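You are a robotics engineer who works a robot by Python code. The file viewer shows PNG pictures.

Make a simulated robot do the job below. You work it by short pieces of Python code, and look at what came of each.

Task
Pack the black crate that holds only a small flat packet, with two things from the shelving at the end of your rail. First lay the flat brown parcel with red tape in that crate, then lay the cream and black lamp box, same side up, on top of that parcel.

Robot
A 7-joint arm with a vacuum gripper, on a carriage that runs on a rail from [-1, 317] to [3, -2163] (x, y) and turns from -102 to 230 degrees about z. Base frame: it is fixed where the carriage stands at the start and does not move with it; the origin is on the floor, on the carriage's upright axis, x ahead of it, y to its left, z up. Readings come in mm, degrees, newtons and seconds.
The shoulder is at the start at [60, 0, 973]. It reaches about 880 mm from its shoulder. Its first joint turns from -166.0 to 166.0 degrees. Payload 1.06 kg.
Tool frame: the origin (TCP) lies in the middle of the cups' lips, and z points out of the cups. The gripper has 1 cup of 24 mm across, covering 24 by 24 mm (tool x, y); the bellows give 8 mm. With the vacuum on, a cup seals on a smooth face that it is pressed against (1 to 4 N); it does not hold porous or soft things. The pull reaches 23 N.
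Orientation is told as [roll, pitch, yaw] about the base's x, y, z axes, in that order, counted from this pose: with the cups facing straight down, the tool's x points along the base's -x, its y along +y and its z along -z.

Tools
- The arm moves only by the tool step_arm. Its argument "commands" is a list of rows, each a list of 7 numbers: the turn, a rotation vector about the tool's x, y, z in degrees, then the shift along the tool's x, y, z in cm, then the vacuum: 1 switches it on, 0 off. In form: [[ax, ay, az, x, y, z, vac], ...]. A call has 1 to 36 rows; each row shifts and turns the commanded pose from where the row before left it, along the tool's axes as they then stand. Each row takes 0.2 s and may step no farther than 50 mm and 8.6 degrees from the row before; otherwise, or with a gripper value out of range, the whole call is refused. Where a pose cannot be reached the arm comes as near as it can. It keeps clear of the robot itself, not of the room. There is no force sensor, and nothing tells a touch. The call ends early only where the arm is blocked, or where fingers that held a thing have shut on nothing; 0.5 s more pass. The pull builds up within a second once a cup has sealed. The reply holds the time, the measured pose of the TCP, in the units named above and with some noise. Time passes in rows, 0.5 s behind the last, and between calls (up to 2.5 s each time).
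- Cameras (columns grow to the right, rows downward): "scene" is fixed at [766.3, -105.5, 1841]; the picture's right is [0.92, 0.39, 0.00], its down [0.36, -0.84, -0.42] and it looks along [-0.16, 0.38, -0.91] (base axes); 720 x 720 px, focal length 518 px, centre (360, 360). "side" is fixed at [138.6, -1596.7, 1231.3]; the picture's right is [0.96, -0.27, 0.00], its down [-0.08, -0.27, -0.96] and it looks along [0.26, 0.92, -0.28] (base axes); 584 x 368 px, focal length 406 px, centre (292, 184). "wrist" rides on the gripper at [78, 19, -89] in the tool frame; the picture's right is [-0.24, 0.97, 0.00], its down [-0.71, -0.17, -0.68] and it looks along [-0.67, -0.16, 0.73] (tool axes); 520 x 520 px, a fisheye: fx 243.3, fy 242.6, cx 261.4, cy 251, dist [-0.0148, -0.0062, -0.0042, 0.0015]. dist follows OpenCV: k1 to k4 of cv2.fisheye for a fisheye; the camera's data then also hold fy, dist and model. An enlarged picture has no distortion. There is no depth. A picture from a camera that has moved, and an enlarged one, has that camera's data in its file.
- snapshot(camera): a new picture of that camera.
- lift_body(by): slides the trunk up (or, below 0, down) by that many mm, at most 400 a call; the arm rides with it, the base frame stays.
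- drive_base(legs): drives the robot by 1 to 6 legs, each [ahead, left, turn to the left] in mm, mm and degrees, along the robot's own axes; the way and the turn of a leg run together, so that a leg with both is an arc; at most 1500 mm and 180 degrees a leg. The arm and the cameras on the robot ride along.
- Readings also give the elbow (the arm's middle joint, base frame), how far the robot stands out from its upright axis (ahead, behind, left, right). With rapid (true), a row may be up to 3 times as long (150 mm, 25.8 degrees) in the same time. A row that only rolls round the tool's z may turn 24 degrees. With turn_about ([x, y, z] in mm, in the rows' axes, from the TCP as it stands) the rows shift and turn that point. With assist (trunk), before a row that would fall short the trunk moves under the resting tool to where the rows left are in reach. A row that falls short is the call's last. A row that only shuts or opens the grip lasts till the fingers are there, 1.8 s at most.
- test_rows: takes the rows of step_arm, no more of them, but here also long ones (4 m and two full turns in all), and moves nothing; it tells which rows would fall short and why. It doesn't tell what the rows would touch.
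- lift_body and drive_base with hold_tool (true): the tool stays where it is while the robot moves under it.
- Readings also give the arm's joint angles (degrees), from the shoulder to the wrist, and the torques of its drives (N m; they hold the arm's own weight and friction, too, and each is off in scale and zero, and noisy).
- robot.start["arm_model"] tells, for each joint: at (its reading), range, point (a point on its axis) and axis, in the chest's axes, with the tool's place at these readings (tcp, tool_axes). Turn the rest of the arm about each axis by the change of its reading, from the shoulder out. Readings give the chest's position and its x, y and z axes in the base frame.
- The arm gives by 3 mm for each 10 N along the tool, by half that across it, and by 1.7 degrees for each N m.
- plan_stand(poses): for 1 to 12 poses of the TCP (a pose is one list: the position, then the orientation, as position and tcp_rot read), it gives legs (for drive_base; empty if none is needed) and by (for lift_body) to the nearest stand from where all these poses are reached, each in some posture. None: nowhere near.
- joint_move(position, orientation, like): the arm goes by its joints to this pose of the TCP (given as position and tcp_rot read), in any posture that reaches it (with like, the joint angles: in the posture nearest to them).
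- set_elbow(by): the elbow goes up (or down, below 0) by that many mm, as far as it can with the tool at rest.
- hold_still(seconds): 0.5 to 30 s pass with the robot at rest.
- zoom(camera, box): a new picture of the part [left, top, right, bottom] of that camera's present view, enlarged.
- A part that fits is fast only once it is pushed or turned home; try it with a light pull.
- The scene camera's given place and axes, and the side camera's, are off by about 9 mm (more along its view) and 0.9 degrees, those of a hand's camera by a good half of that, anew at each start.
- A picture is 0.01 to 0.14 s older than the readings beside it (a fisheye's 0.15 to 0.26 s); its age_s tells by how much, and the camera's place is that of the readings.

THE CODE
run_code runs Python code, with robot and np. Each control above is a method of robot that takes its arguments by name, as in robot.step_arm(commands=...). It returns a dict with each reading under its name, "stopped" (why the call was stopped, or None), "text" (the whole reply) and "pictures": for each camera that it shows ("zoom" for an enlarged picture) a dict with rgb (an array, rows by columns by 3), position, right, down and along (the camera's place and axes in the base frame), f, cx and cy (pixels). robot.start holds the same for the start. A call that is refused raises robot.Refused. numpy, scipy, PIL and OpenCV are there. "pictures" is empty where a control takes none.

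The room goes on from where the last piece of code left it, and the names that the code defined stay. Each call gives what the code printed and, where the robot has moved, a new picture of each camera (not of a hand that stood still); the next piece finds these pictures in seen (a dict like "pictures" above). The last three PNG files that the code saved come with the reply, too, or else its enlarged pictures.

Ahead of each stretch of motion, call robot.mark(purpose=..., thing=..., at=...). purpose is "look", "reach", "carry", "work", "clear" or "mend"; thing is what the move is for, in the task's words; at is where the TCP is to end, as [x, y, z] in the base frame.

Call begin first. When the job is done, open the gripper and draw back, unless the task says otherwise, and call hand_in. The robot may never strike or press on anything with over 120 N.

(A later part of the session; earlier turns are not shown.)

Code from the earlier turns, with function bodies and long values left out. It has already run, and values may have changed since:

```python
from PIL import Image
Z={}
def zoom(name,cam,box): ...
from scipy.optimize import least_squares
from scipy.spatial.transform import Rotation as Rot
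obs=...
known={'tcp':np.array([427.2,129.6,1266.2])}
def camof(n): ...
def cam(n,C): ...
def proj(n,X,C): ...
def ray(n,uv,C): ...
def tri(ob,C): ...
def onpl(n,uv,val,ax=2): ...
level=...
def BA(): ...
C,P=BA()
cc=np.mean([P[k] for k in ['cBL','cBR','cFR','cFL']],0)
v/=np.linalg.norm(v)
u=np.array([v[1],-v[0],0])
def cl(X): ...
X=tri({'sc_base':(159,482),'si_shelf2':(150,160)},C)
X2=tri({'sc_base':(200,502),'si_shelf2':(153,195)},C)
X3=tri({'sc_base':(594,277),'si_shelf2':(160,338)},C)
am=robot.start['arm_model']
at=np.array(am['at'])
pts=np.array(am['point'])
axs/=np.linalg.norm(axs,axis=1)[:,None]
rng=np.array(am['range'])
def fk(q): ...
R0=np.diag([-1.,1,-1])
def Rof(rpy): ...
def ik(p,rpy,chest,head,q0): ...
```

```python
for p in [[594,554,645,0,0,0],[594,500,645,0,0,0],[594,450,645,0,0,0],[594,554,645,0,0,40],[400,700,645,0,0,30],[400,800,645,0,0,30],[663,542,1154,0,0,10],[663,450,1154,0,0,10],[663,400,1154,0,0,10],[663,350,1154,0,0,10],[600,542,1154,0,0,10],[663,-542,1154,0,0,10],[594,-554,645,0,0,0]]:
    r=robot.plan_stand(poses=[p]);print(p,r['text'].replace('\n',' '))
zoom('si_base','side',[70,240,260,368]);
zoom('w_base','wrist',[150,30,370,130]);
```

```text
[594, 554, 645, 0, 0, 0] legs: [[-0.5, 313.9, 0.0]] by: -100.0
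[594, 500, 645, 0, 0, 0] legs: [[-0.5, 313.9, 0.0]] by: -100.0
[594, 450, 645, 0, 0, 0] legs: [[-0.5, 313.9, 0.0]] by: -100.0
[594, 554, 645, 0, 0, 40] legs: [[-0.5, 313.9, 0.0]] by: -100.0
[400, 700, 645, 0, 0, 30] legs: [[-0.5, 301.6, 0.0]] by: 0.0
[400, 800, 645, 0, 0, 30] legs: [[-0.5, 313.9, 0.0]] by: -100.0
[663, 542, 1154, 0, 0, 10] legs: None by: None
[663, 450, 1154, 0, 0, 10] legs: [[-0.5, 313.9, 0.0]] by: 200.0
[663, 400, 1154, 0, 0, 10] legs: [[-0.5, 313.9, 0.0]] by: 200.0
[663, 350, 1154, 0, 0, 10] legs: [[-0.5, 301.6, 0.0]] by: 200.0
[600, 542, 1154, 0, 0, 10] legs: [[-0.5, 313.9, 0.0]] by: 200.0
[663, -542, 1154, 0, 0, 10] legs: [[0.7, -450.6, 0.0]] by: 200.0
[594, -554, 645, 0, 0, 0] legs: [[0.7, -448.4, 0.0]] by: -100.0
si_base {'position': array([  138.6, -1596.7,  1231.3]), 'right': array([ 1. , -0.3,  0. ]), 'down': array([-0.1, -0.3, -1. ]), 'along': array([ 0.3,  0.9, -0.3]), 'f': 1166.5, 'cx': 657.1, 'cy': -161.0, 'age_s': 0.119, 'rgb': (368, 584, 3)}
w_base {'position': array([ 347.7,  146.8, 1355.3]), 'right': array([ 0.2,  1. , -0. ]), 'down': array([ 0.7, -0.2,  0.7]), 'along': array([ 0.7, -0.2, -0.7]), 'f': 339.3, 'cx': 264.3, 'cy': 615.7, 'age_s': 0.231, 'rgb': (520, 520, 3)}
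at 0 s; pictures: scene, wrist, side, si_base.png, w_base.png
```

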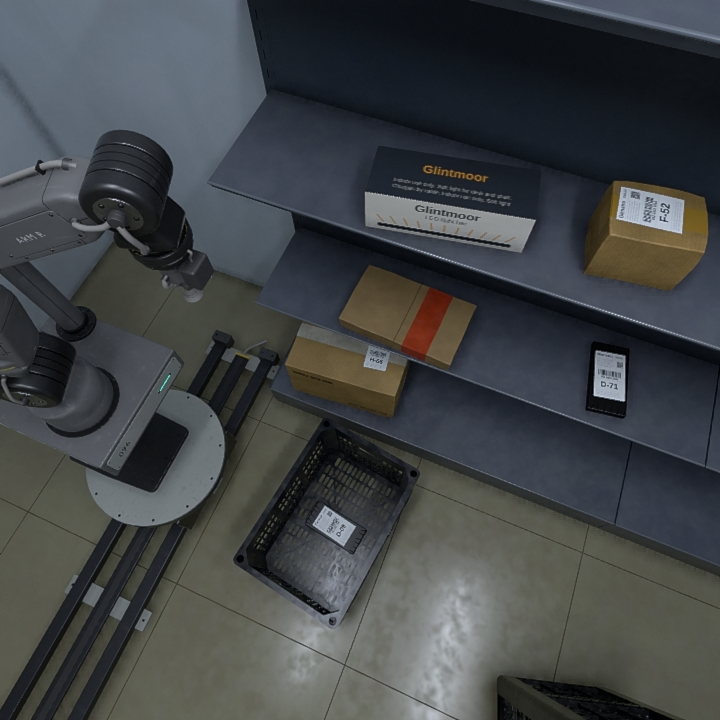

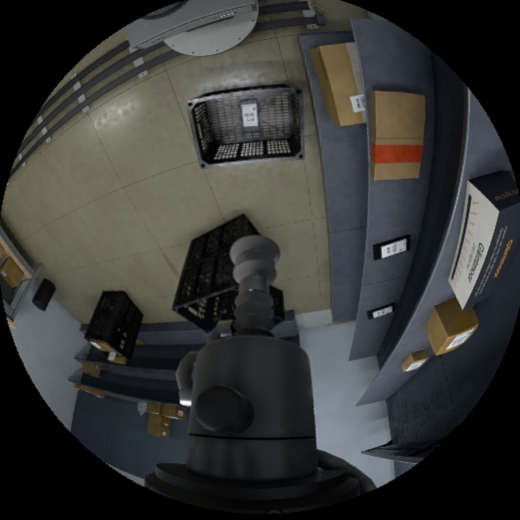

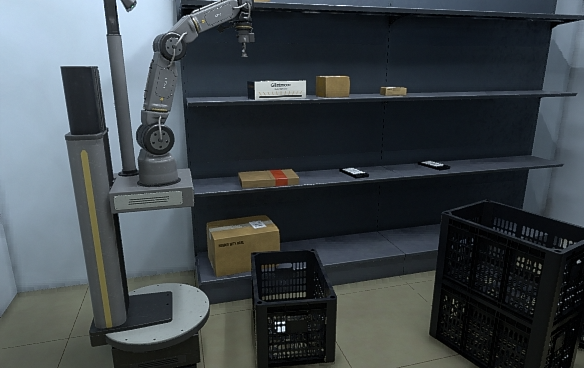

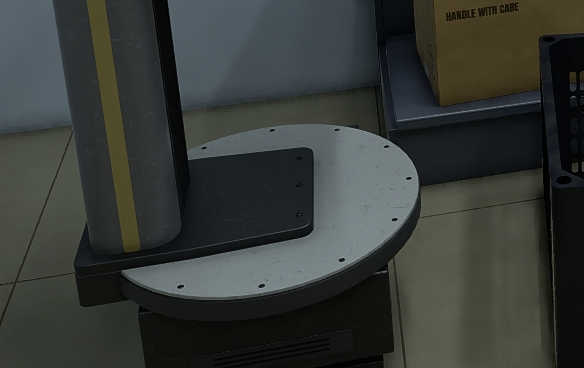

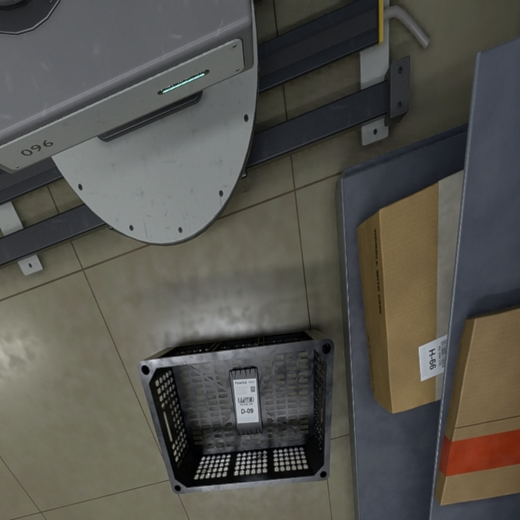

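```python
from scipy.spatial.transform import Slerp
last=robot.start
def pose(): return np.array(last['position'],float),Rof(last['tcp_rot'])
def rows_from(seq,vac,start=None):
    p,R=start or pose();rows=[]
    for i,(pn,Rn) in enumerate(seq):
        rv=np.degrees(Rot.from_matrix(R.T@Rn).as_rotvec());d=R.T@(np.array(pn)-p)/10
        rows.append([*map(float,rv),*map(float,d),int(vac[i] if hasattr(vac,'__len__') else vac)]);p,R=np.array(pn,float),Rn
    return rows
def T(ps,off=(0,0,0)):
    r=robot.test_rows(commands=rows_from([(np.array(p[:3])-off,Rof([0,0,p[3]])) for p in ps],0));print(r['text'])
T([[600,300,1200,0],[663,542,1185,0],[663,542,1148,0]],(0,312,208))
T([[600,300,1200,0],[663,542,1178,0],[663,542,1148,0]],(0,305,200))
T([[560,330,760,0],[594,554,690,0],[594,554,640,0],[594,554,680,0],[594,280,680,0],[586,15,500,0],[586,15,500,85],[586,15,65,85]],(0,220,-370))
print(tri({'w_base':(357,224),'si_base':(440,106)},C),onpl('w_base',(357,224),130),onpl('si_base',(440,106),130),onpl('si_base',(418,55),130))
print(tri({'sc_base':(381,302),'si_base':(272,129)},C),tri({'sc_base':(440,349),'si_base':(337,129)},C),tri({'sc_base':(463,425),'si_base':(389,146)},C),tri({'sc_base':(442,510),'si_base':(409,178)},C))
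```

```text
every row is in reach
every row is in reach
would fall short: row 2, 4 (row 2: the arm is stretched; short by 15.0 mm and 0.0 degrees; another posture of the arm reaches the last pose; with assist the robot looks for a place from which the rows are in reach)
[279.4 390.1 147.3] [275.8 393.9 130. ] [284.3 421.2 130. ] [262. 647. 130.]
[ -1.6 201.5 250. ] [ 99.5 175.  248.8] [176.1  99.3 249.3] [201.   -1.3 248.1]
at 0 s; pictures: scene, wrist, side
```

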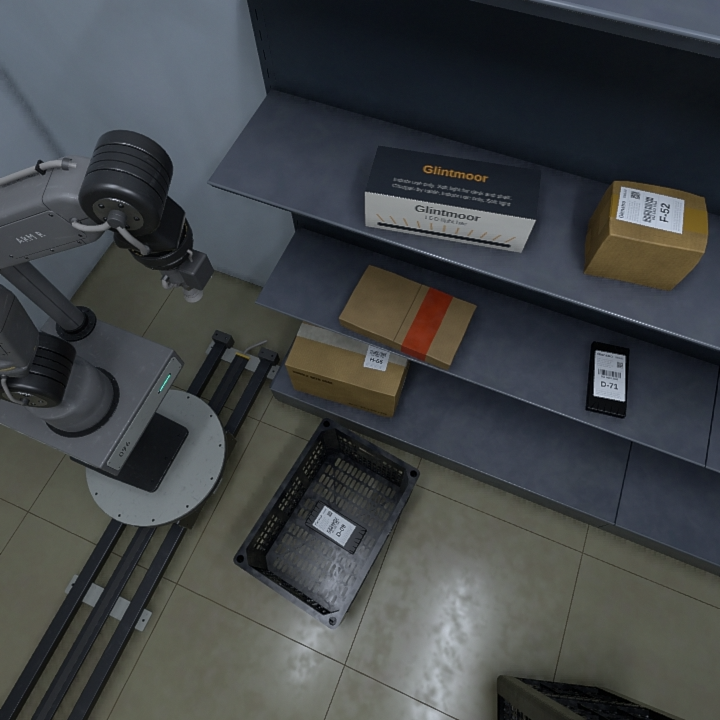

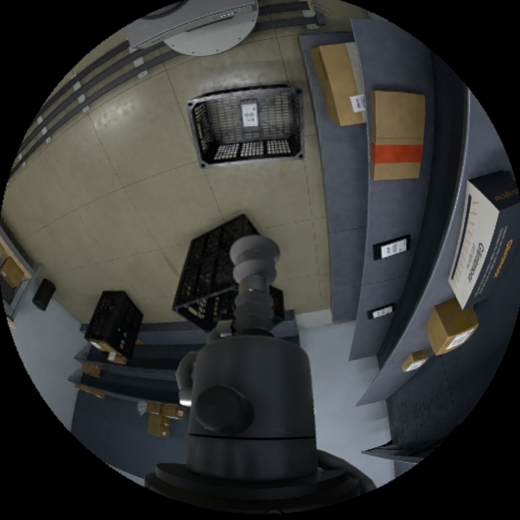

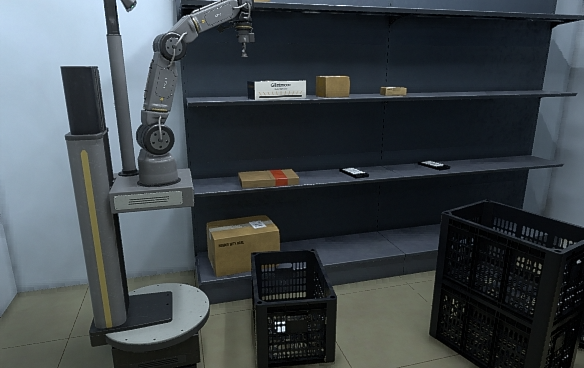

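```python
def path(wps,rad=60,vmax=42,acc=12,rmax=7.5,vend=0):
    # waypoints [x,y,z,roll,pitch,yaw]; rounded corners, eased speed; one sample per row
    W=np.array(wps,float);pts_=[W[0]]
    rads=rad if hasattr(rad,'__len__') else [rad]*(len(W)-2)
    for i in range(1,len(W)-1):
        a,b,c=W[i-1:i+2];la=np.linalg.norm((b-a)[:3]);lc=np.linalg.norm((c-b)[:3])
        fa=min(rads[i-1]/la,0.5 if i>1 else 0.7);fc=min(rads[i-1]/lc,0.5 if i<len(W)-2 else 0.7)
        A=b+(a-b)*fa;B=b+(c-b)*fc
        for t in np.linspace(0,1,25): pts_.append((1-t)**2*A+2*t*(1-t)*b+t*t*B)
    pts_.append(W[-1]);Q=np.array(pts_);d=np.diff(Q,axis=0)
    ds=np.maximum(np.linalg.norm(d[:,:3],axis=1),np.linalg.norm(d[:,3:],axis=1)*vmax/rmax)+1e-9
    s=np.concatenate([[0],np.cumsum(ds)]);L=s[-1]
    vm=min(vmax,np.sqrt(L*acc));ta=vm/acc;Tt=L/vm+ta;n=int(np.ceil(Tt))
    t=np.arange(1,n+1)*Tt/n
    si=np.where(t<ta,.5*acc*t*t,np.where(t>Tt-ta,L-.5*acc*(Tt-t)**2,vm*(t-ta/2)))
    return np.array([np.interp(si,s,Q[:,k]) for k in range(6)]).T
def seq(Q): return [(q[:3],Rof(q[3:])) for q in Q]
def here(): return list(last['position'])+list(last['tcp_rot'])
boxes={'sh1':([198,444,570],[2500,730,607]),'sh2':([198,444,1028],[2500,730,1065]),'sh3':([198,444,1485],[2500,730,1522]),'back':([198,725,0],[2500,760,2000]),'H66':([255,385,130],[640,690,365])}
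def bd(X,b): return np.linalg.norm(np.maximum(0,np.maximum(np.array(b[0])-X,X-np.array(b[1]))),axis=-1)
rim=np.array([cc+u*a+v*b for a in (-152,152,-176,176) for b in np.linspace(-250,250,40)]+[cc+u*a+v*b for b in (-227,227,-250,250) for a in np.linspace(-176,176,30)])
def check(Q,chest,head,q0,load=None):
    best={};q=np.array(q0,float);emax=0;qs=[]
    for w in Q:
        q,e,J=ik(w[:3],w[3:],np.array(chest,float),head,q);emax=max(emax,e);qs.append(q);R=Rof(w[3:])
        parts={'upper':(np.linspace(J[1],J[3],8),58),'elbow':(J[3][None],80),'fore':(np.linspace(J[4],J[5],10),50),'wrist':(J[5][None],58),'hand':(np.linspace(J[5],w[:3]-R[:,2]*70,5),45),'cam':((w[:3]+R@[92,22,-105])[None],25)}
        if load is not None: parts['load']=(w[:3]+load@R.T,0)
        for pn,(X,r) in parts.items():
            for bn,b in list(boxes.items())+[('rim',None)]:
                dd=(bd(X,b).min() if b else np.linalg.norm(X[:,None]-rim[None],axis=2).min())-r
                if dd<best.get(bn,(1e9,))[0]: best[bn]=(round(dd),pn,w[:3].round().tolist())
    print('rows',len(Q),'ik err',round(emax,1),'min j4',np.min(qs,0)[3].round(),'last q',q);print(best)
pc=np.mean([P[k] for k in ['pBL','pBR','pFR','pFL']],0);pa=P['pBR']+P['pFR']-P['pBL']-P['pFL'];pa[2]=0;pa/=np.linalg.norm(pa)
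print(pc,np.degrees(np.arctan2(pa[1],pa[0])),(P['seamB']+P['seamF'])/2)
g=pc-15*pa
Q=path([[427,357,1016,0,0,0],[540,335,735,0,0,-2],[g[0],g[1],700,0,0,-3],[g[0],g[1],675,0,0,-3]],rad=[90,40])
check(np.vstack([[[427,357,1016,0,0,0]],Q]),[0,230,722],0,at)
```

```text
[609.8 552.9 645.3] -2.9734302912024244 [610.5 553.1 645.5]
rows 17 ik err 0.0 min j4 51.0 last q [-31.2  49.9   0.   51.8  -0.   78.3  34.2]
{'sh1': (93, 'hand', [595.0, 554.0, 675.0]), 'sh2': (31, 'fore', [576.0, 480.0, 712.0]), 'sh3': (227, 'wrist', [427.0, 357.0, 1016.0]), 'back': (113, 'wrist', [595.0, 554.0, 681.0]), 'H66': (335, 'hand', [595.0, 554.0, 675.0]), 'rim': (451, 'hand', [556.0, 401.0, 726.0])}
at 0 s; pictures: none, as the robot has not moved
```

```python
def show(r):
    global last
    last=r
    print({k:r[k] for k in ['stopped','time','position','tcp_rot','joint angles','joint torques','elbow','robot x, y, heading','chest position']})
robot.mark(purpose='reach',thing='flat brown parcel with red tape',at=[float(g[0]),float(g[1]),645.])
show(robot.lift_body(by=-280))
if not last['stopped']: show(robot.drive_base(legs=[[0,228,0]]))
Q=path([here(),[535,345,700,0,0,-2],[g[0],g[1],676,0,0,-3]],rad=[110])
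check(Q,last['chest position'],last['robot x, y, heading'][2],last['joint angles'])
print(robot.test_rows(commands=rows_from(seq(Q),0))['text'])
```

```text
{'stopped': None, 'time': 3.8, 'position': [426.8, 129.5, 988.0], 'tcp_rot': [0.0, -0.1, 0.1], 'joint angles': [-19.8, 8.2, -0.5, 58.7, 0.1, 113.0, 19.2], 'joint torques': [-0.32, -10.48, -0.05, -4.5, 0.05, -0.07, 0.05], 'elbow': [141.2, 27.6, 1016.4], 'robot x, y, heading': [1.1, 3.2, 0.2], 'chest position': [0.2, 0.8, 692.5]}
{'stopped': None, 'time': 5.6, 'position': [428.3, 350.7, 986.3], 'tcp_rot': [-0.1, -0.2, -0.1], 'joint angles': [-19.8, 8.1, -0.5, 59.1, 0.0, 112.8, 19.2], 'joint torques': [0.37, -10.53, 0.31, -4.43, 0.1, 0.0, 0.06], 'elbow': [139.1, 249.7, 1016.8], 'robot x, y, heading': [3.6, 218.5, -0.3], 'chest position': [0.3, 223.4, 692.4]}
rows 16 ik err 0.0 min j4 46.0 last q [-32.   50.4   0.   45.9  -0.   83.7  34.7]
{'sh1': (94, 'hand', [595.0, 554.0, 676.0]), 'sh2': (37, 'wrist', [472.0, 348.0, 868.0]), 'sh3': (262, 'wrist', [430.0, 351.0, 981.0]), 'back': (113, 'wrist', [595.0, 554.0, 676.0]), 'H66': (336, 'hand', [595.0, 554.0, 676.0]), 'rim': (426, 'hand', [560.0, 434.0, 691.0])}
every row is in reach
at 6 s; pictures: scene, wrist, side
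```

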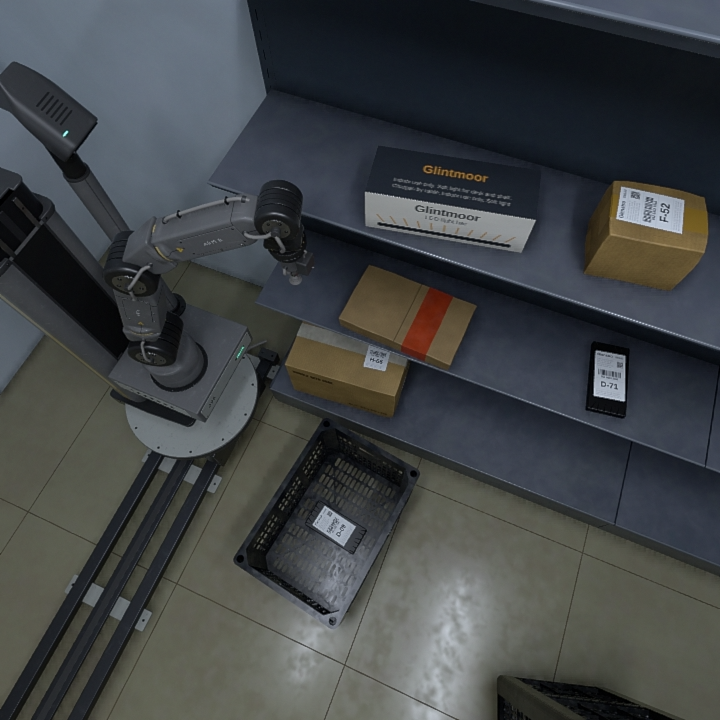

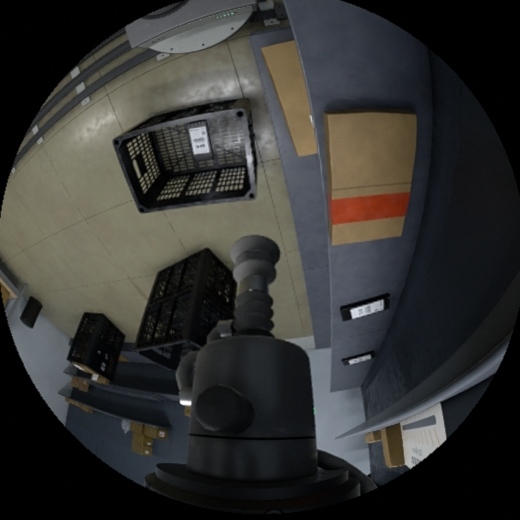

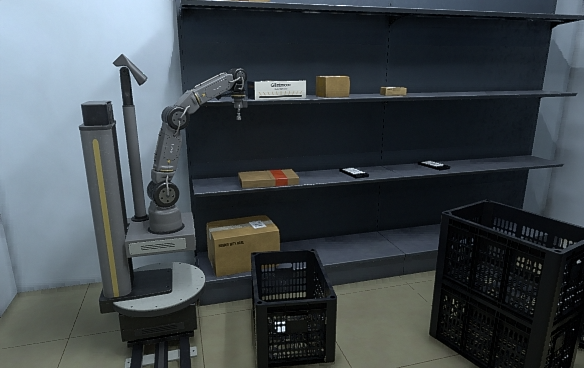

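```python
def zoom(name,cam_,box):
    r=robot.zoom(camera=cam_,box=[float(b) for b in box]); p=r['pictures']['zoom']; Z[name]=p
    Image.fromarray(p['rgb']).save(name+'.png'); return p
zoom('w_p2','wrist',[310,110,420,250]);zoom('w_c2','wrist',[125,95,265,215])
uv=proj('sc_0',last['position'],C);zoom('sc_cup2','scene',[uv[0]-60,uv[1]-60,uv[0]+60,uv[1]+60])
print(proj('sc_cup2',last['position'],C))
for k in ['pBL','pBR','pFR','pFL','seamB','seamF','tFL','tFR','tBL','tBR']: print(k,proj('w_p2',P[k],C))
for k in ['cBL','cBR','cFR','cFL','labA','labB','labC','labD']: print(k,proj('w_c2',P[k],C))
```

```text
[360.  359.9]
pBL [461.9  29.3]
pBR [320.1 475.1]
pFR [ 96.7 504.2]
pFL [110.2 101.2]
seamB [375.6 303.5]
seamF [101.8 350.7]
tFL [ 99.5 378. ]
tFR [ 98.6 447.8]
tBL [364.7 336.5]
tBR [338.7 413.8]
cBL [443.2 178.4]
cBR [481.9 447.3]
cFR [151.7 477.4]
cFL [ 15.  229.3]
labA [336.6 221.3]
labB [285.5 223. ]
labC [309. 315.]
labD [356.2 311.1]
at 6 s; pictures: w_p2.png, w_c2.png, sc_cup2.png
```

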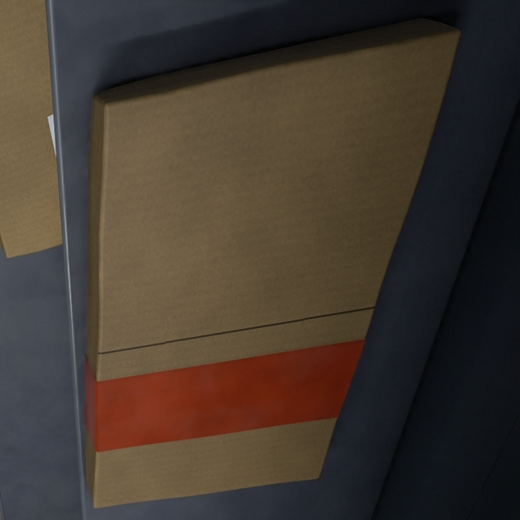

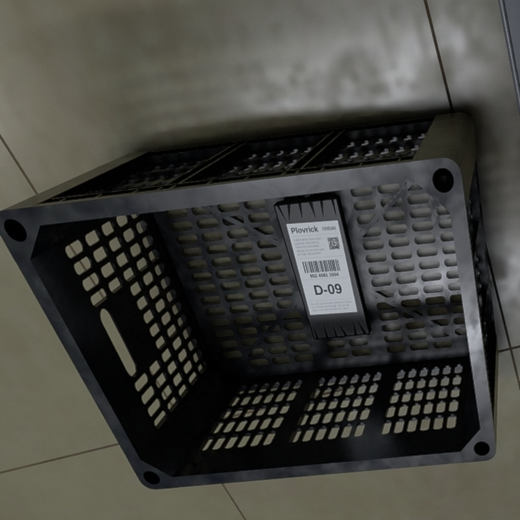

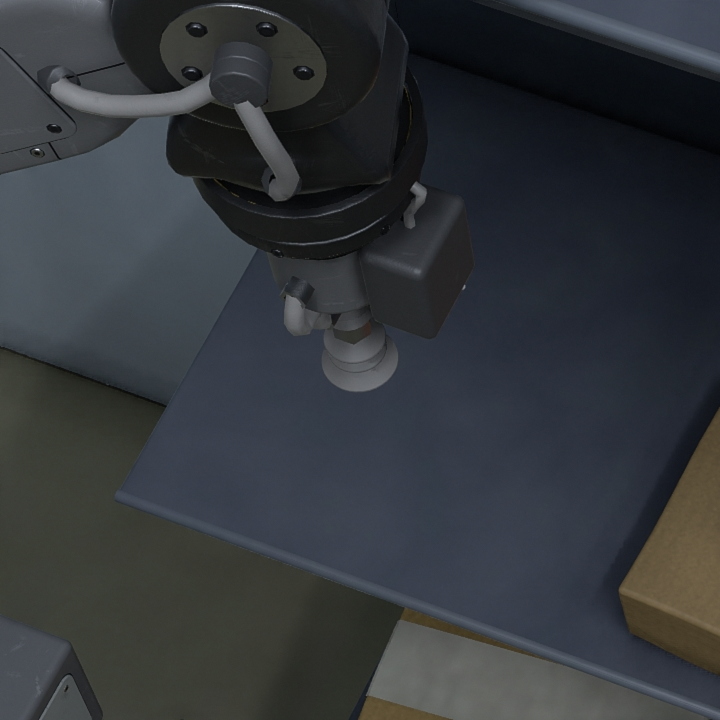

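```python
for k,uv in dict(pBL=(460,30),pBR=(319,478),pFR=(96,507),pFL=(106,103),seamB=(374,307),seamF=(99,353),tFL=(98,381),tFR=(97,451),tBL=(364,339),tBR=(338,417)).items(): obs[k]['w_p2']=uv
for k,uv in dict(cBL=(442,180),cBR=(482,448),cFR=(151,478),cFL=(15,230),labA=(337,221),labB=(286,223),labC=(310,315),labD=(357,311)).items(): obs[k]['w_c2']=uv
obs['tcp2']={'sc_cup2':(359.5,358)};known['tcp2']=np.array(last['position'])
import io,contextlib
def BAq(keys):
    global C,P
    f=io.StringIO()
    with contextlib.redirect_stdout(f): C,P=BA()
    L=f.getvalue().splitlines();print(L[0])
    for l in L[1:]:
        if l.split()[0] in keys: print(l)
BAq(['seamB','seamF','labA','labB','labC','labD','cBL','cFR'])
pc=np.mean([P[k] for k in ['pBL','pBR','pFR','pFL']],0);g=(P['seamB']+P['seamF'])/2-15.5*pa;print(pc,g)
Q=path([here(),[535,340,700,0,0,-2],[g[0],g[1],g[2]+28,0,0,-3]],rad=[110])
check(Q,last['chest position'],last['robot x, y, heading'][2],last['joint angles'])
assert abs(g[2]-645)<8
robot.mark(purpose='reach',thing='flat brown parcel with red tape',at=g.tolist())
show(robot.step_arm(commands=rows_from(seq(Q),0)))
```

```text
[[4.33, 4.94, -4.14, -0.47, -0.75, 1.01], [-0.35, 1.04, 9.41, -0.01, 0.11, 0.05], [4.17, -3.2, -0.58, 0.07, -0.06, 0.04]] 17.888782368904888
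seamB [616.1 644.3 648.4] [1.8 2.6 3.1] [[0.7, 0.7], [-0.9, -0.3], [0.1, -0.4]]
seamF [606.7 457.6 648.1] [1.6 2.1 3. ] [[-0.3, 0.3], [0.1, 0.1], [0.5, 0.1]]
cBL [470.9 274.7 314.8] [2.3 2.5 3.9] [[0.0, 0.3], [-0.3, 0.2], [0.2, 0.3], [0.1, -0.3]]
cFR [ 706.1 -213.1  314.6] [3.2 3.1 3.8] [[-0.3, -0.2], [0.3, 0.2], [0.0, 0.1], [0.2, 0.2]]
labA [528.2  80.   35.9] [3.3 3.1 7.1] [[-0.5, 0.4], [1.7, -0.0], [-0.0, 0.2]]
labB [514.4   6.3  27.6] [3.4 3.2 6.9] [[0.5, -0.2], [-0.9, -0.3], [-0.1, 0.0]]
labC [638.4 -15.7  31.8] [3.5 3.3 6.9] [[0.2, 0.1], [0.5, -0.2], [-0.5, -0.1]]
labD [651.   57.   30.4] [3.4 3.2 7. ] [[-0.3, 0.3], [1.9, 0.0], [-0.3, 0.0]]
[610.5 550.9 647.9] [595.9 551.7 648.3]
rows 16 ik err 0.0 min j4 46.0 last q [-31.8  50.4   0.   45.9  -0.   83.8  34.5]
{'sh1': (94, 'hand', [596.0, 552.0, 676.0]), 'sh2': (40, 'wrist', [472.0, 346.0, 868.0]), 'sh3': (262, 'wrist', [430.0, 351.0, 981.0]), 'back': (115, 'wrist', [596.0, 552.0, 676.0]), 'H66': (336, 'hand', [596.0, 552.0, 676.0]), 'rim': (425, 'hand', [561.0, 431.0, 690.0])}
{'stopped': None, 'time': 10.0, 'position': [594.5, 550.8, 678.9], 'tcp_rot': [0.1, -0.2, -2.8], 'joint angles': [-31.1, 50.1, 1.4, 46.2, -1.1, 83.6, 34.7], 'joint torques': [0.34, -21.14, 0.36, -5.27, 0.08, 0.0, 0.02], 'elbow': [296.0, 366.3, 876.6], 'robot x, y, heading': [2.6, 219.0, -0.1], 'chest position': [-1.0, 223.3, 692.3]}
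at 10 s; pictures: scene, wrist, side
```

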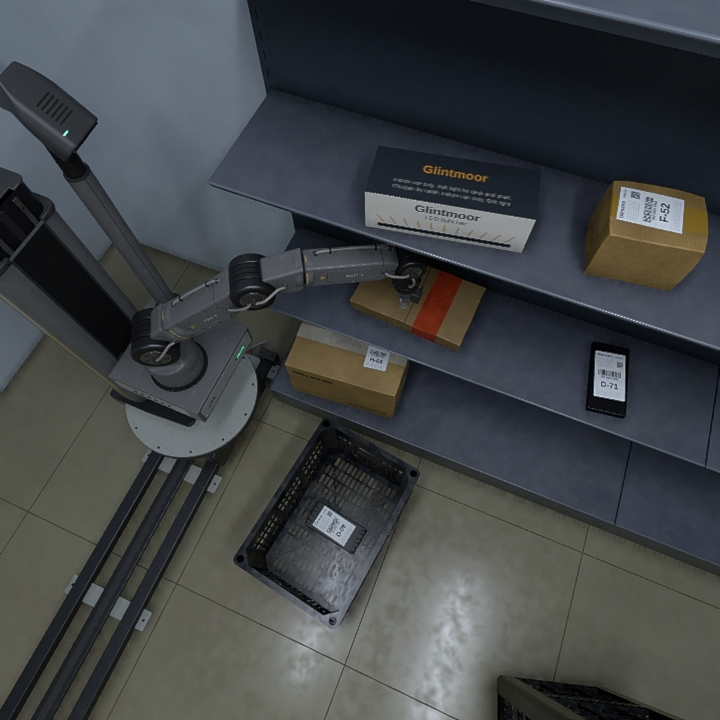

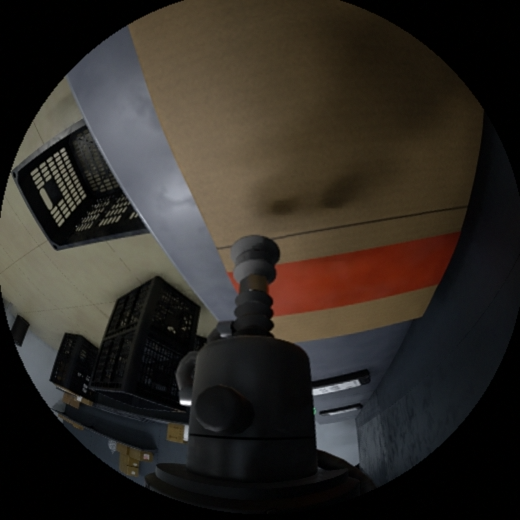

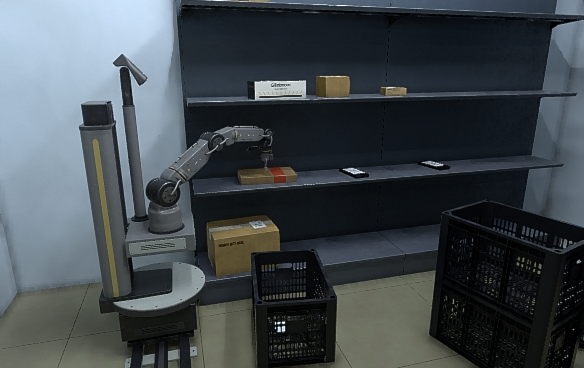

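```python
zoom('sc_parcel3','scene',[335,215,505,385]);zoom('si_parcel3','side',[220,140,320,210]);zoom('w_p3','wrist',[190,130,490,350])
print(proj('sc_parcel3',last['position'],C),proj('si_parcel3',last['position'],C))
print(Q)
```

```text
[286.5 377.6] [266.4 156.1]
[[430.2 350.5 981.2  -0.1  -0.2  -0.1]
 [435.9 349.9 965.9  -0.1  -0.2  -0.2]
 [445.4 349.  940.4  -0.1  -0.2  -0.4]
 [458.5 347.7 905.2  -0.1  -0.1  -0.6]
 [472.5 346.3 867.7  -0.1  -0.1  -0.9]
 [486.5 344.9 830.2  -0.   -0.1  -1.1]
 [500.5 343.8 792.8  -0.   -0.1  -1.4]
 [515.7 349.  756.3  -0.   -0.   -1.7]
 [532.1 366.1 724.2  -0.   -0.   -1.9]
 [547.8 395.  701.9  -0.   -0.   -2.2]
 [560.9 430.9 690.4  -0.   -0.   -2.4]
 [572.1 469.  685.5   0.    0.   -2.6]
 [582.4 504.9 681.5   0.    0.   -2.8]
 [589.9 530.9 678.6   0.    0.   -2.9]
 [594.4 546.5 676.8   0.    0.   -3. ]
 [595.9 551.7 676.3   0.    0.   -3. ]]
at 10 s; pictures: sc_parcel3.png, si_parcel3.png, w_p3.png
```

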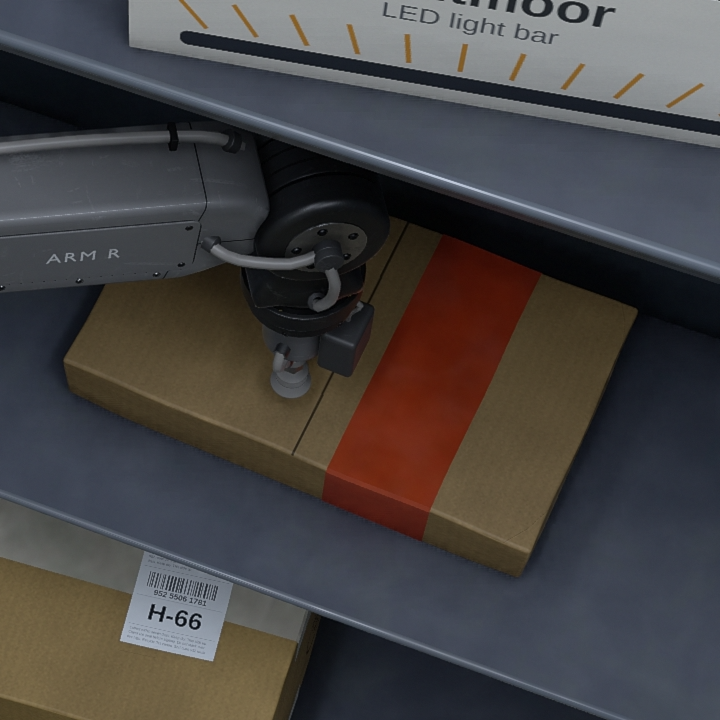

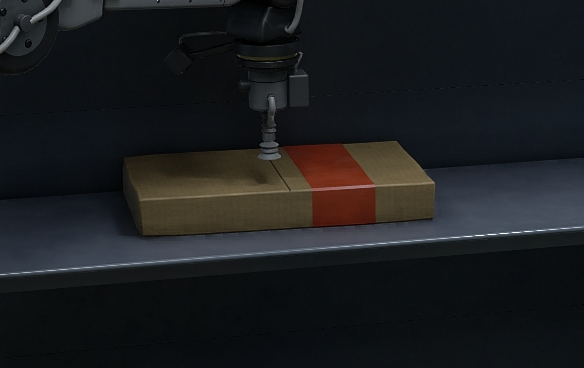

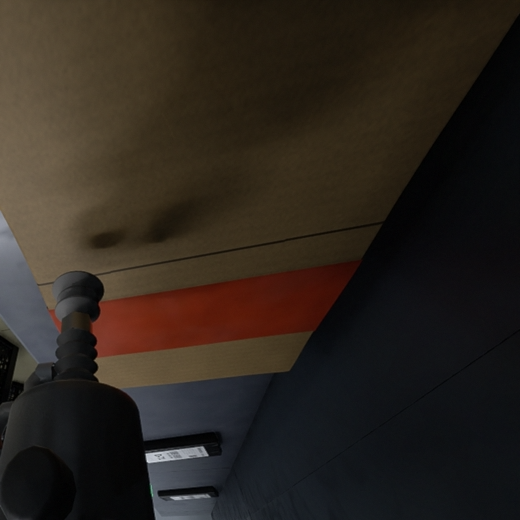

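```python
obs.update({
'qBR':{'sc_parcel3':(638,311),'si_parcel3':(396,140),'w_p3':(290,371)},
'qFR':{'sc_parcel3':(527,553),'si_parcel3':(435,183)},
'qFL':{'sc_parcel3':(64,361),'si_parcel3':(139,201)},
'qsB':{'sc_parcel3':(408,224),'w_p3':(384,223)},
'qsF':{'sc_parcel3':(294,455),'si_parcel3':(290,191),'w_p3':(37,284.5)},
'qtBL':{'sc_parcel3':(443,236),'si_parcel3':(282,146),'w_p3':(361,261)},
'qtBR':{'sc_parcel3':(540,274),'si_parcel3':(342,143),'w_p3':(314,331)},
'qtFL':{'sc_parcel3':(328,471),'si_parcel3':(313,190),'w_p3':(48,308)},
'tcp3':{'sc_parcel3':(290.5,381),'si_parcel3':(269,158)}})
known['tcp3']=np.array(last['position']);level.append(['qBR','qFR','qFL','qsB','qsF','seamB','seamF'])
BAq(['qBR','qFR','qFL','qsB','qsF','qtBL','qtBR','qtFL','tcp3','tcp2','tcp','seamF'])
print(Z['w_p3']['position'], np.array(last['position'])+Rof(last['tcp_rot'])@[78,19,-89])
r=robot.snapshot(camera='wrist');print(r['text'])
print(proj('w_p3',last['position'],C))
```

```text
[[5.49, 5.67, -2.27, -0.37, -0.86, 0.92], [1.17, -0.19, 14.31, -0.01, 0.01, 0.12], [4.11, -2.65, -0.88, 0.18, 0.02, -0.01]] 22.7973552625072
seamF [604.9 457.9 649.6] [1.2 1.5 1.8] [[-0.1, 0.3], [0.1, 0.0], [0.4, -0.1]]
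tcp [ 427.4  129.3 1266.2] [0.7 0.7 0.7] [[-0.0, -0.2], [-0.1, 0.4]]
tcp2 [427.5 350.9 986.7] [0.8 0.7 0.8] [[0.6, 0.6]]
qBR [775.5 697.7 649.3] [1.5 2.1 1.9] [[-0.2, -1.6], [0.7, 1.3], [-0.8, 0.5]]
qFR [764.4 508.7 649.3] [1.4 1.9 2. ] [[0.3, 0.2], [-0.7, -0.2]]
qFL [453.6 528.  648.7] [1.3 1.9 2.1] [[-0.2, -0.0], [0.3, -0.7]]
qsB [619.9 704.9 649.8] [1.4 2.  2. ] [[0.2, -0.7], [-0.4, -0.2]]
qsF [610.7 519.  649.1] [1.3 1.5 1.8] [[-0.8, -0.1], [0.4, 0.1], [0.4, 0.5]]
qtBL [643.7 703.2 651.1] [1.4 2.  2. ] [[-0.4, -0.3], [0.7, 0.5], [0.1, 0.1]]
qtBR [710.6 698.7 651. ] [1.5 2.  2. ] [[0.2, 0.3], [-0.8, 0.6], [0.2, 0.4]]
qtFL [634.1 516.9 648.2] [1.3 1.6 1.9] [[-0.3, -0.0], [-0.3, 0.8], [0.3, 0.7]]
tcp3 [594.9 550.7 678.7] [0.8 0.7 0.8] [[-0.5, -0.4], [-0.4, -0.5]]
[517.5 572.  766.3] [517.2 573.4 767.7]
taken
[ 77.5 289.6]
at 10 s; pictures: none, as the robot has not moved
```

```python
qc=(P['qsB']+P['qsF'])/2;g=qc-15.5*pa;print(qc,g)
check(np.array([[g[0],g[1],679,0,0,-3],[g[0],g[1],644,0,0,-3]]),[0,284,692],0,last['joint angles'])
robot.mark(purpose='reach',thing='flat brown parcel with red tape',at=g.tolist())
show(robot.drive_base(legs=[[0,62,0]]))
zoom('sc_parcel4','scene',[335,215,505,385]);zoom('w_p4','wrist',[100,110,420,350])
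for k in ['qBR','qFR','qsB','qsF','qtBL','qtBR','qtFL']: print(k,proj('w_p4',P[k],C))
```

```text
[615.3 611.9 649.4] [599.8 612.7 649.4]
rows 2 ik err 0.0 min j4 43.0 last q [-31.3  51.8   0.   48.5  -0.   79.7  34.3]
{'sh1': (62, 'hand', [600.0, 613.0, 644.0]), 'sh2': (79, 'elbow', [600.0, 613.0, 679.0]), 'sh3': (536, 'elbow', [600.0, 613.0, 679.0]), 'back': (54, 'wrist', [600.0, 613.0, 679.0]), 'H66': (304, 'hand', [600.0, 613.0, 644.0]), 'rim': (474, 'hand', [600.0, 613.0, 644.0])}
{'stopped': None, 'time': 11.2, 'position': [595.5, 612.2, 677.7], 'tcp_rot': [0.1, -0.2, -2.8], 'joint angles': [-31.2, 50.1, 1.4, 46.1, -1.1, 83.6, 34.7], 'joint torques': [0.28, -21.04, 0.45, -5.17, 0.11, -0.03, 0.04], 'elbow': [297.8, 427.6, 877.8], 'robot x, y, heading': [-2.0, 281.6, -0.6], 'chest position': [-0.3, 285.6, 693.1]}
qBR [410.8 404.7]
qFR [206.6 425.7]
qsB [446.8 262. ]
qsF [117.8 320.5]
qtBL [438.2 298. ]
qtBR [419.1 365.3]
qtFL [137.3 343.1]
at 11 s; pictures: scene, wrist, side, sc_parcel4.png, w_p4.png
```

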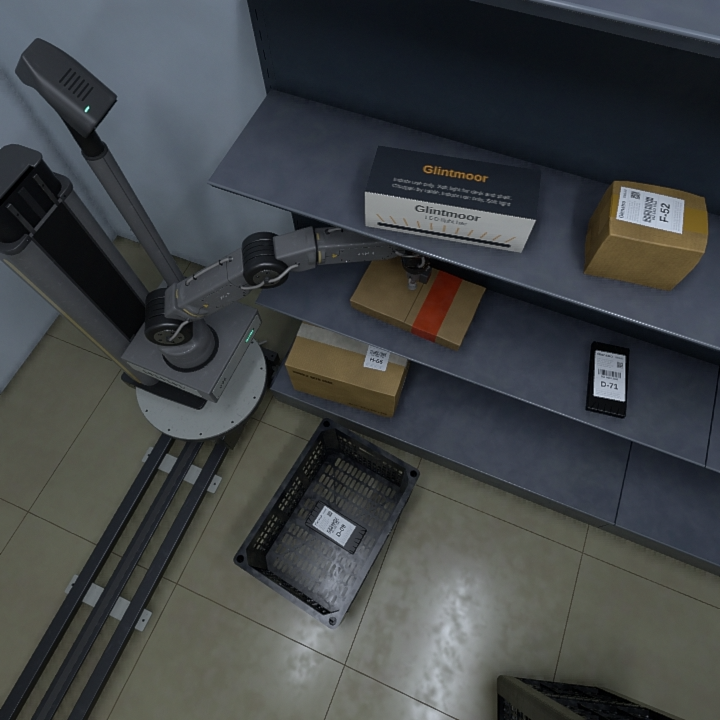

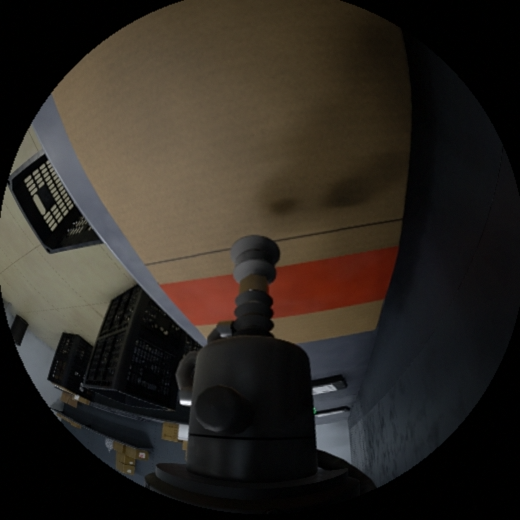

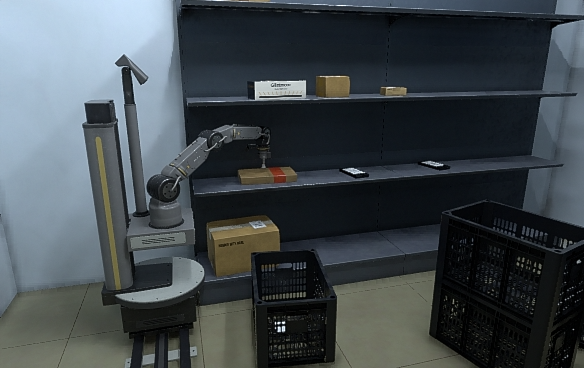

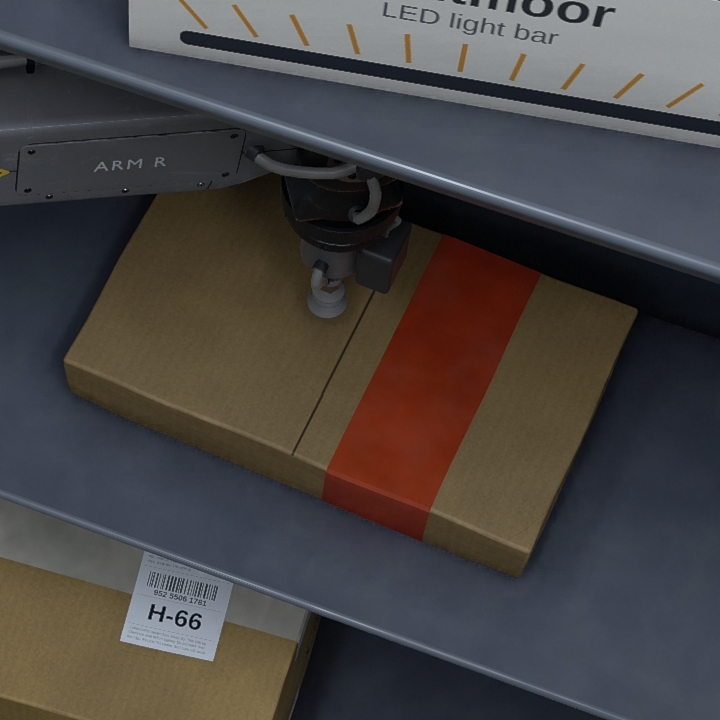

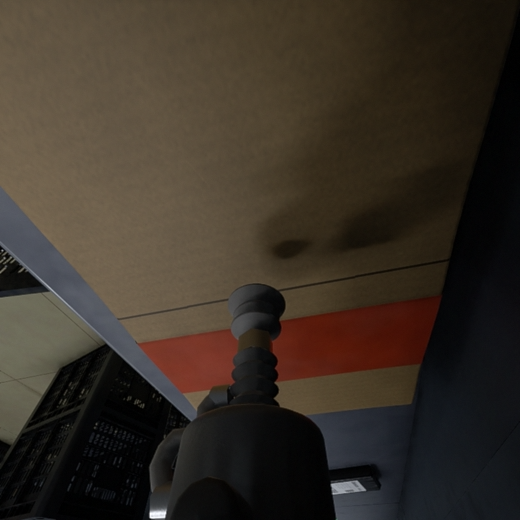

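```python
tq_free=np.array(last['joint torques'])
Q=path([here(),[g[0],g[1],g[2]-6,0,0,-3]],vmax=12,acc=6)
rows=rows_from(seq(Q),0);rows[-1][6]=1;rows+=[[0,0,0,0,0,0,1]]*3
robot.mark(purpose='reach',thing='flat brown parcel with red tape',at=g.tolist())
show(robot.step_arm(commands=rows));print(last['text'])
zoom('si_g','side',[230,135,310,195]);zoom('w_g','wrist',[170,180,350,440])
```

```text
{'stopped': None, 'time': 12.8, 'position': [601.0, 613.0, 643.8], 'tcp_rot': [0.1, -0.3, -2.8], 'joint angles': [-31.0, 51.8, 1.4, 48.5, -1.1, 79.5, 34.6], 'joint torques': [0.18, -3.91, 0.25, 1.68, 0.06, 0.28, 0.08], 'elbow': [301.6, 427.8, 869.2], 'robot x, y, heading': [-2.0, 282.0, -0.6], 'chest position': [-0.3, 285.9, 693.2]}
time: 12.8
position: [601.0, 613.0, 643.8]
tcp_rot: [0.1, -0.3, -2.8]
joint angles: [-31.0, 51.8, 1.4, 48.5, -1.1, 79.5, 34.6]
joint torques: [0.18, -3.91, 0.25, 1.68, 0.06, 0.28, 0.08]
elbow: [301.6, 427.8, 869.2]
joints allow a turn about the tool's z of: [150.0, -220.0]
trunk travel left (down, up): [-100.0, 490.0]
robot x, y, heading: [-2.0, 282.0, -0.6]
stands out: [651.0, 223.0, 384.0, 2660.0]
chest position: [-0.3, 285.9, 693.2]
chest axes: [[1.0, -0.0054, 0.0001], [0.0054, 1.0, 0.0001], [-0.0001, -0.0001, 1.0]]
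at 13 s; pictures: scene, wrist, side, si_g.png, w_g.png
```

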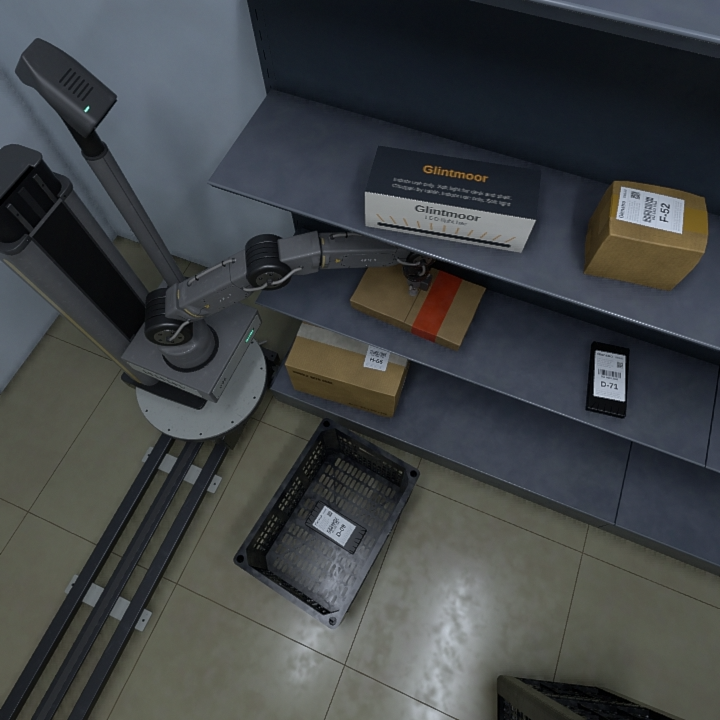

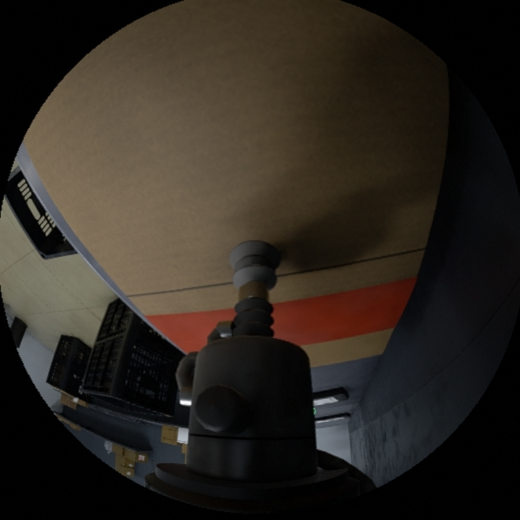

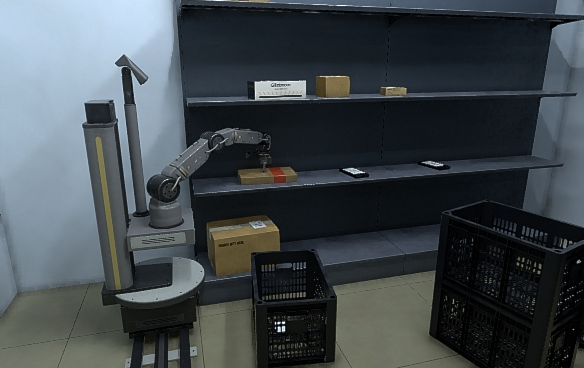

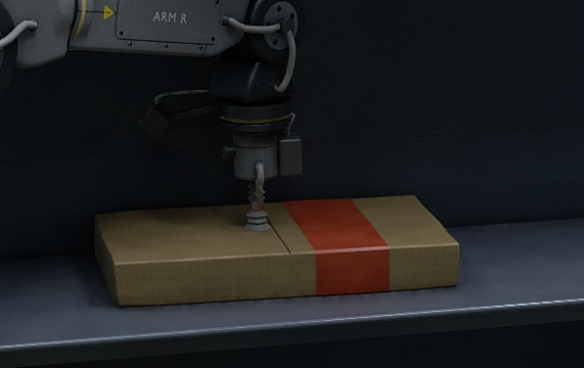

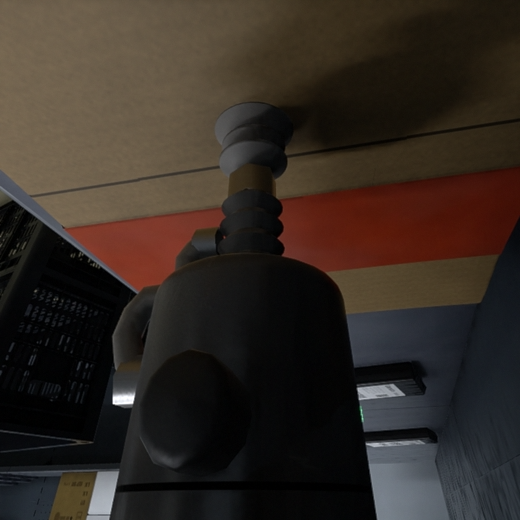

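```python
cc=np.mean([P[k] for k in ['cBL','cBR','cFR','cFL']],0);print(cc)
place=cc-15*v;place[2]=70
Q=path([here(),[g[0],g[1]-3,684,0,0,-3]],vmax=10,acc=4)
robot.mark(purpose='carry',thing='flat brown parcel with red tape',at=place.tolist())
show(robot.step_arm(commands=rows_from(seq(Q),1)))
zoom('si_g2','side',[230,135,310,195]);zoom('sc_g2','scene',[335,215,505,385])
```

```text
[586.9  32.6 316.5]
{'stopped': None, 'time': 14.5, 'position': [599.1, 609.8, 684.7], 'tcp_rot': [0.0, 0.3, -3.2], 'joint angles': [-30.7, 50.7, 1.4, 44.0, -0.9, 85.5, 34.5], 'joint torques': [-0.16, -8.14, 0.21, -0.23, 0.01, -0.03, 0.05], 'elbow': [300.9, 426.5, 871.8], 'robot x, y, heading': [-2.0, 282.0, -0.6], 'chest position': [-0.2, 286.0, 693.1]}
at 15 s; pictures: scene, wrist, side, si_g2.png, sc_g2.png
```

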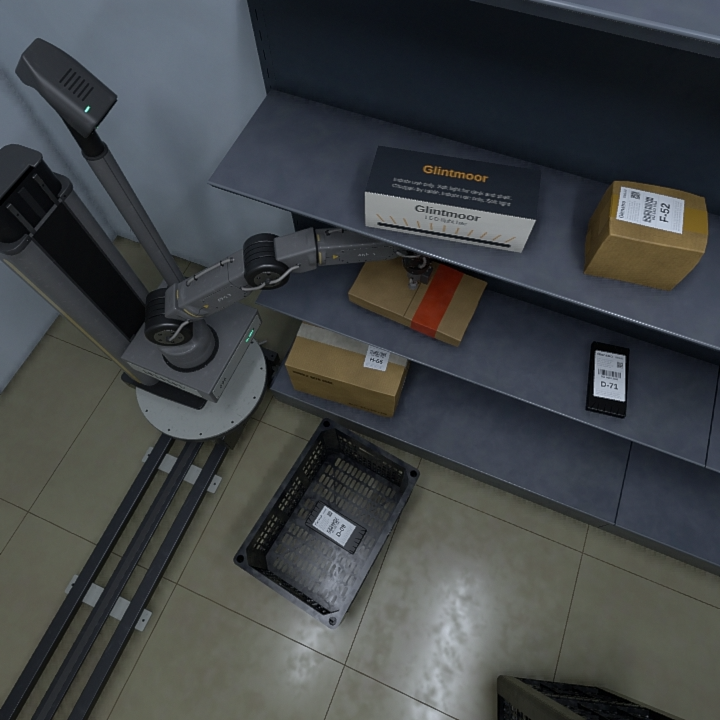

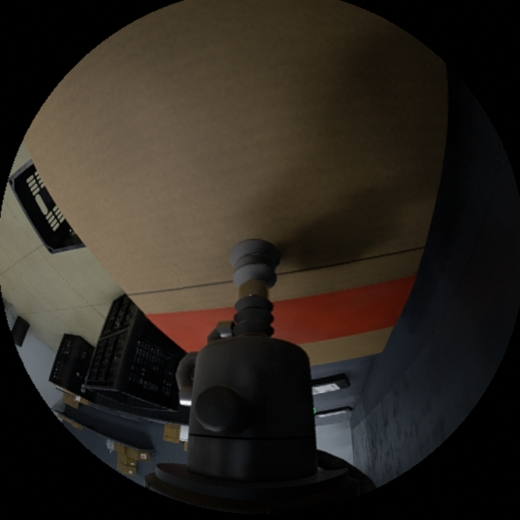

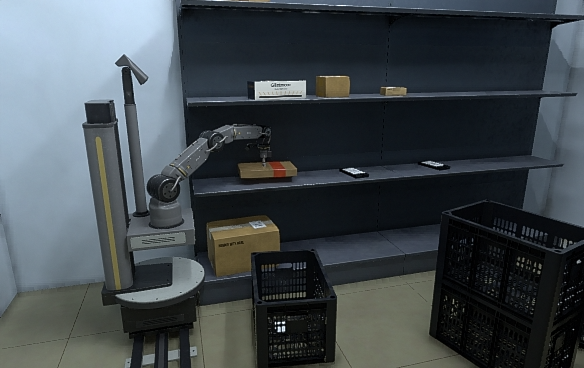

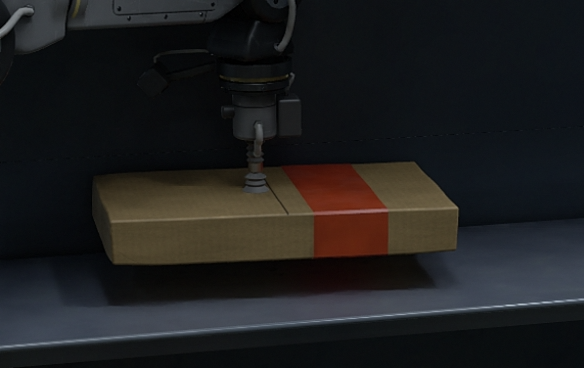

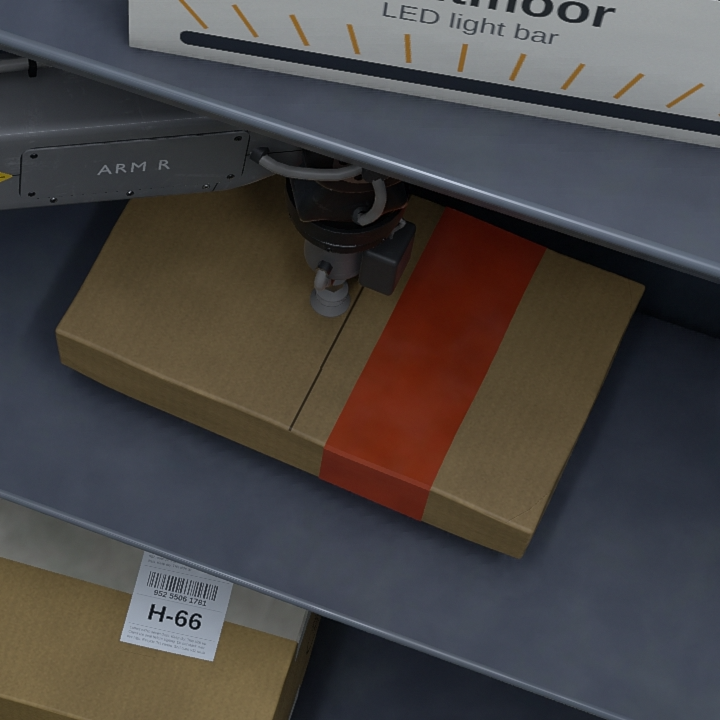

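```python
def boxpts(cx,L,W,H):
    return np.array([[cx+a,b,c] for c in (0,H) for a in np.linspace(-L/2,L/2,13) for b in np.linspace(-W/2,W/2,9) if abs(a)==L/2 or abs(b)==W/2])
loadP=boxpts(-15,314,188,42)
robot.mark(purpose='carry',thing='flat brown parcel with red tape',at=place.tolist())
show(robot.drive_base(legs=[[0,-105,0]]))
Q=path([here(),[595,300,686,0,0,-3],[place[0],place[1]+15,600,0,0,76],[place[0],place[1],480,0,0,82]],rad=[50,90],vmax=36,acc=8,rmax=7)
check(Q,last['chest position'],last['robot x, y, heading'][2],last['joint angles'],loadP)
t=robot.test_rows(commands=rows_from(seq(Q),1))['text'];print(t)
check(np.array([[place[0],place[1],z,0,0,82] for z in (380,300,200,100,62)]),np.array(last['chest position'])-[0,0,90],0,[20,60,0,60,0,60,-100],loadP)
```

```text
{'stopped': None, 'time': 15.9, 'position': [597.6, 503.5, 684.4], 'tcp_rot': [0.1, 0.2, -3.2], 'joint angles': [-30.7, 50.7, 1.4, 44.0, -0.9, 85.4, 34.5], 'joint torques': [0.18, -8.39, 0.08, -0.18, 0.05, 0.0, 0.08], 'elbow': [299.7, 319.0, 873.5], 'robot x, y, heading': [2.3, 175.3, -0.3], 'chest position': [-1.5, 177.0, 692.1]}
rows 24 ik err 0.0 min j4 44.0 last q [ 16.5  47.7   0.   85.2  -0.   47.1 -98.8]
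{'sh1': (35, 'load', [597.0, 488.0, 685.0]), 'sh2': (82, 'fore', [597.0, 469.0, 685.0]), 'sh3': (496, 'elbow', [595.0, 304.0, 683.0]), 'back': (123, 'load', [598.0, 500.0, 684.0]), 'H66': (198, 'load', [585.0, 18.0, 480.0]), 'rim': (138, 'load', [585.0, 18.0, 480.0])}
every row is in reach
rows 5 ik err 0.0 min j4 50.0 last q [ 16.8  96.5   0.   49.5  -0.   34.  -98.8]
{'sh1': (238, 'upper', [585.0, 18.0, 200.0]), 'sh2': (339, 'elbow', [585.0, 18.0, 380.0]), 'sh3': (694, 'elbow', [585.0, 18.0, 380.0]), 'back': (507, 'upper', [585.0, 18.0, 380.0]), 'H66': (184, 'load', [585.0, 18.0, 200.0]), 'rim': (47, 'fore', [585.0, 18.0, 62.0])}
at 16 s; pictures: scene, wrist, side
```

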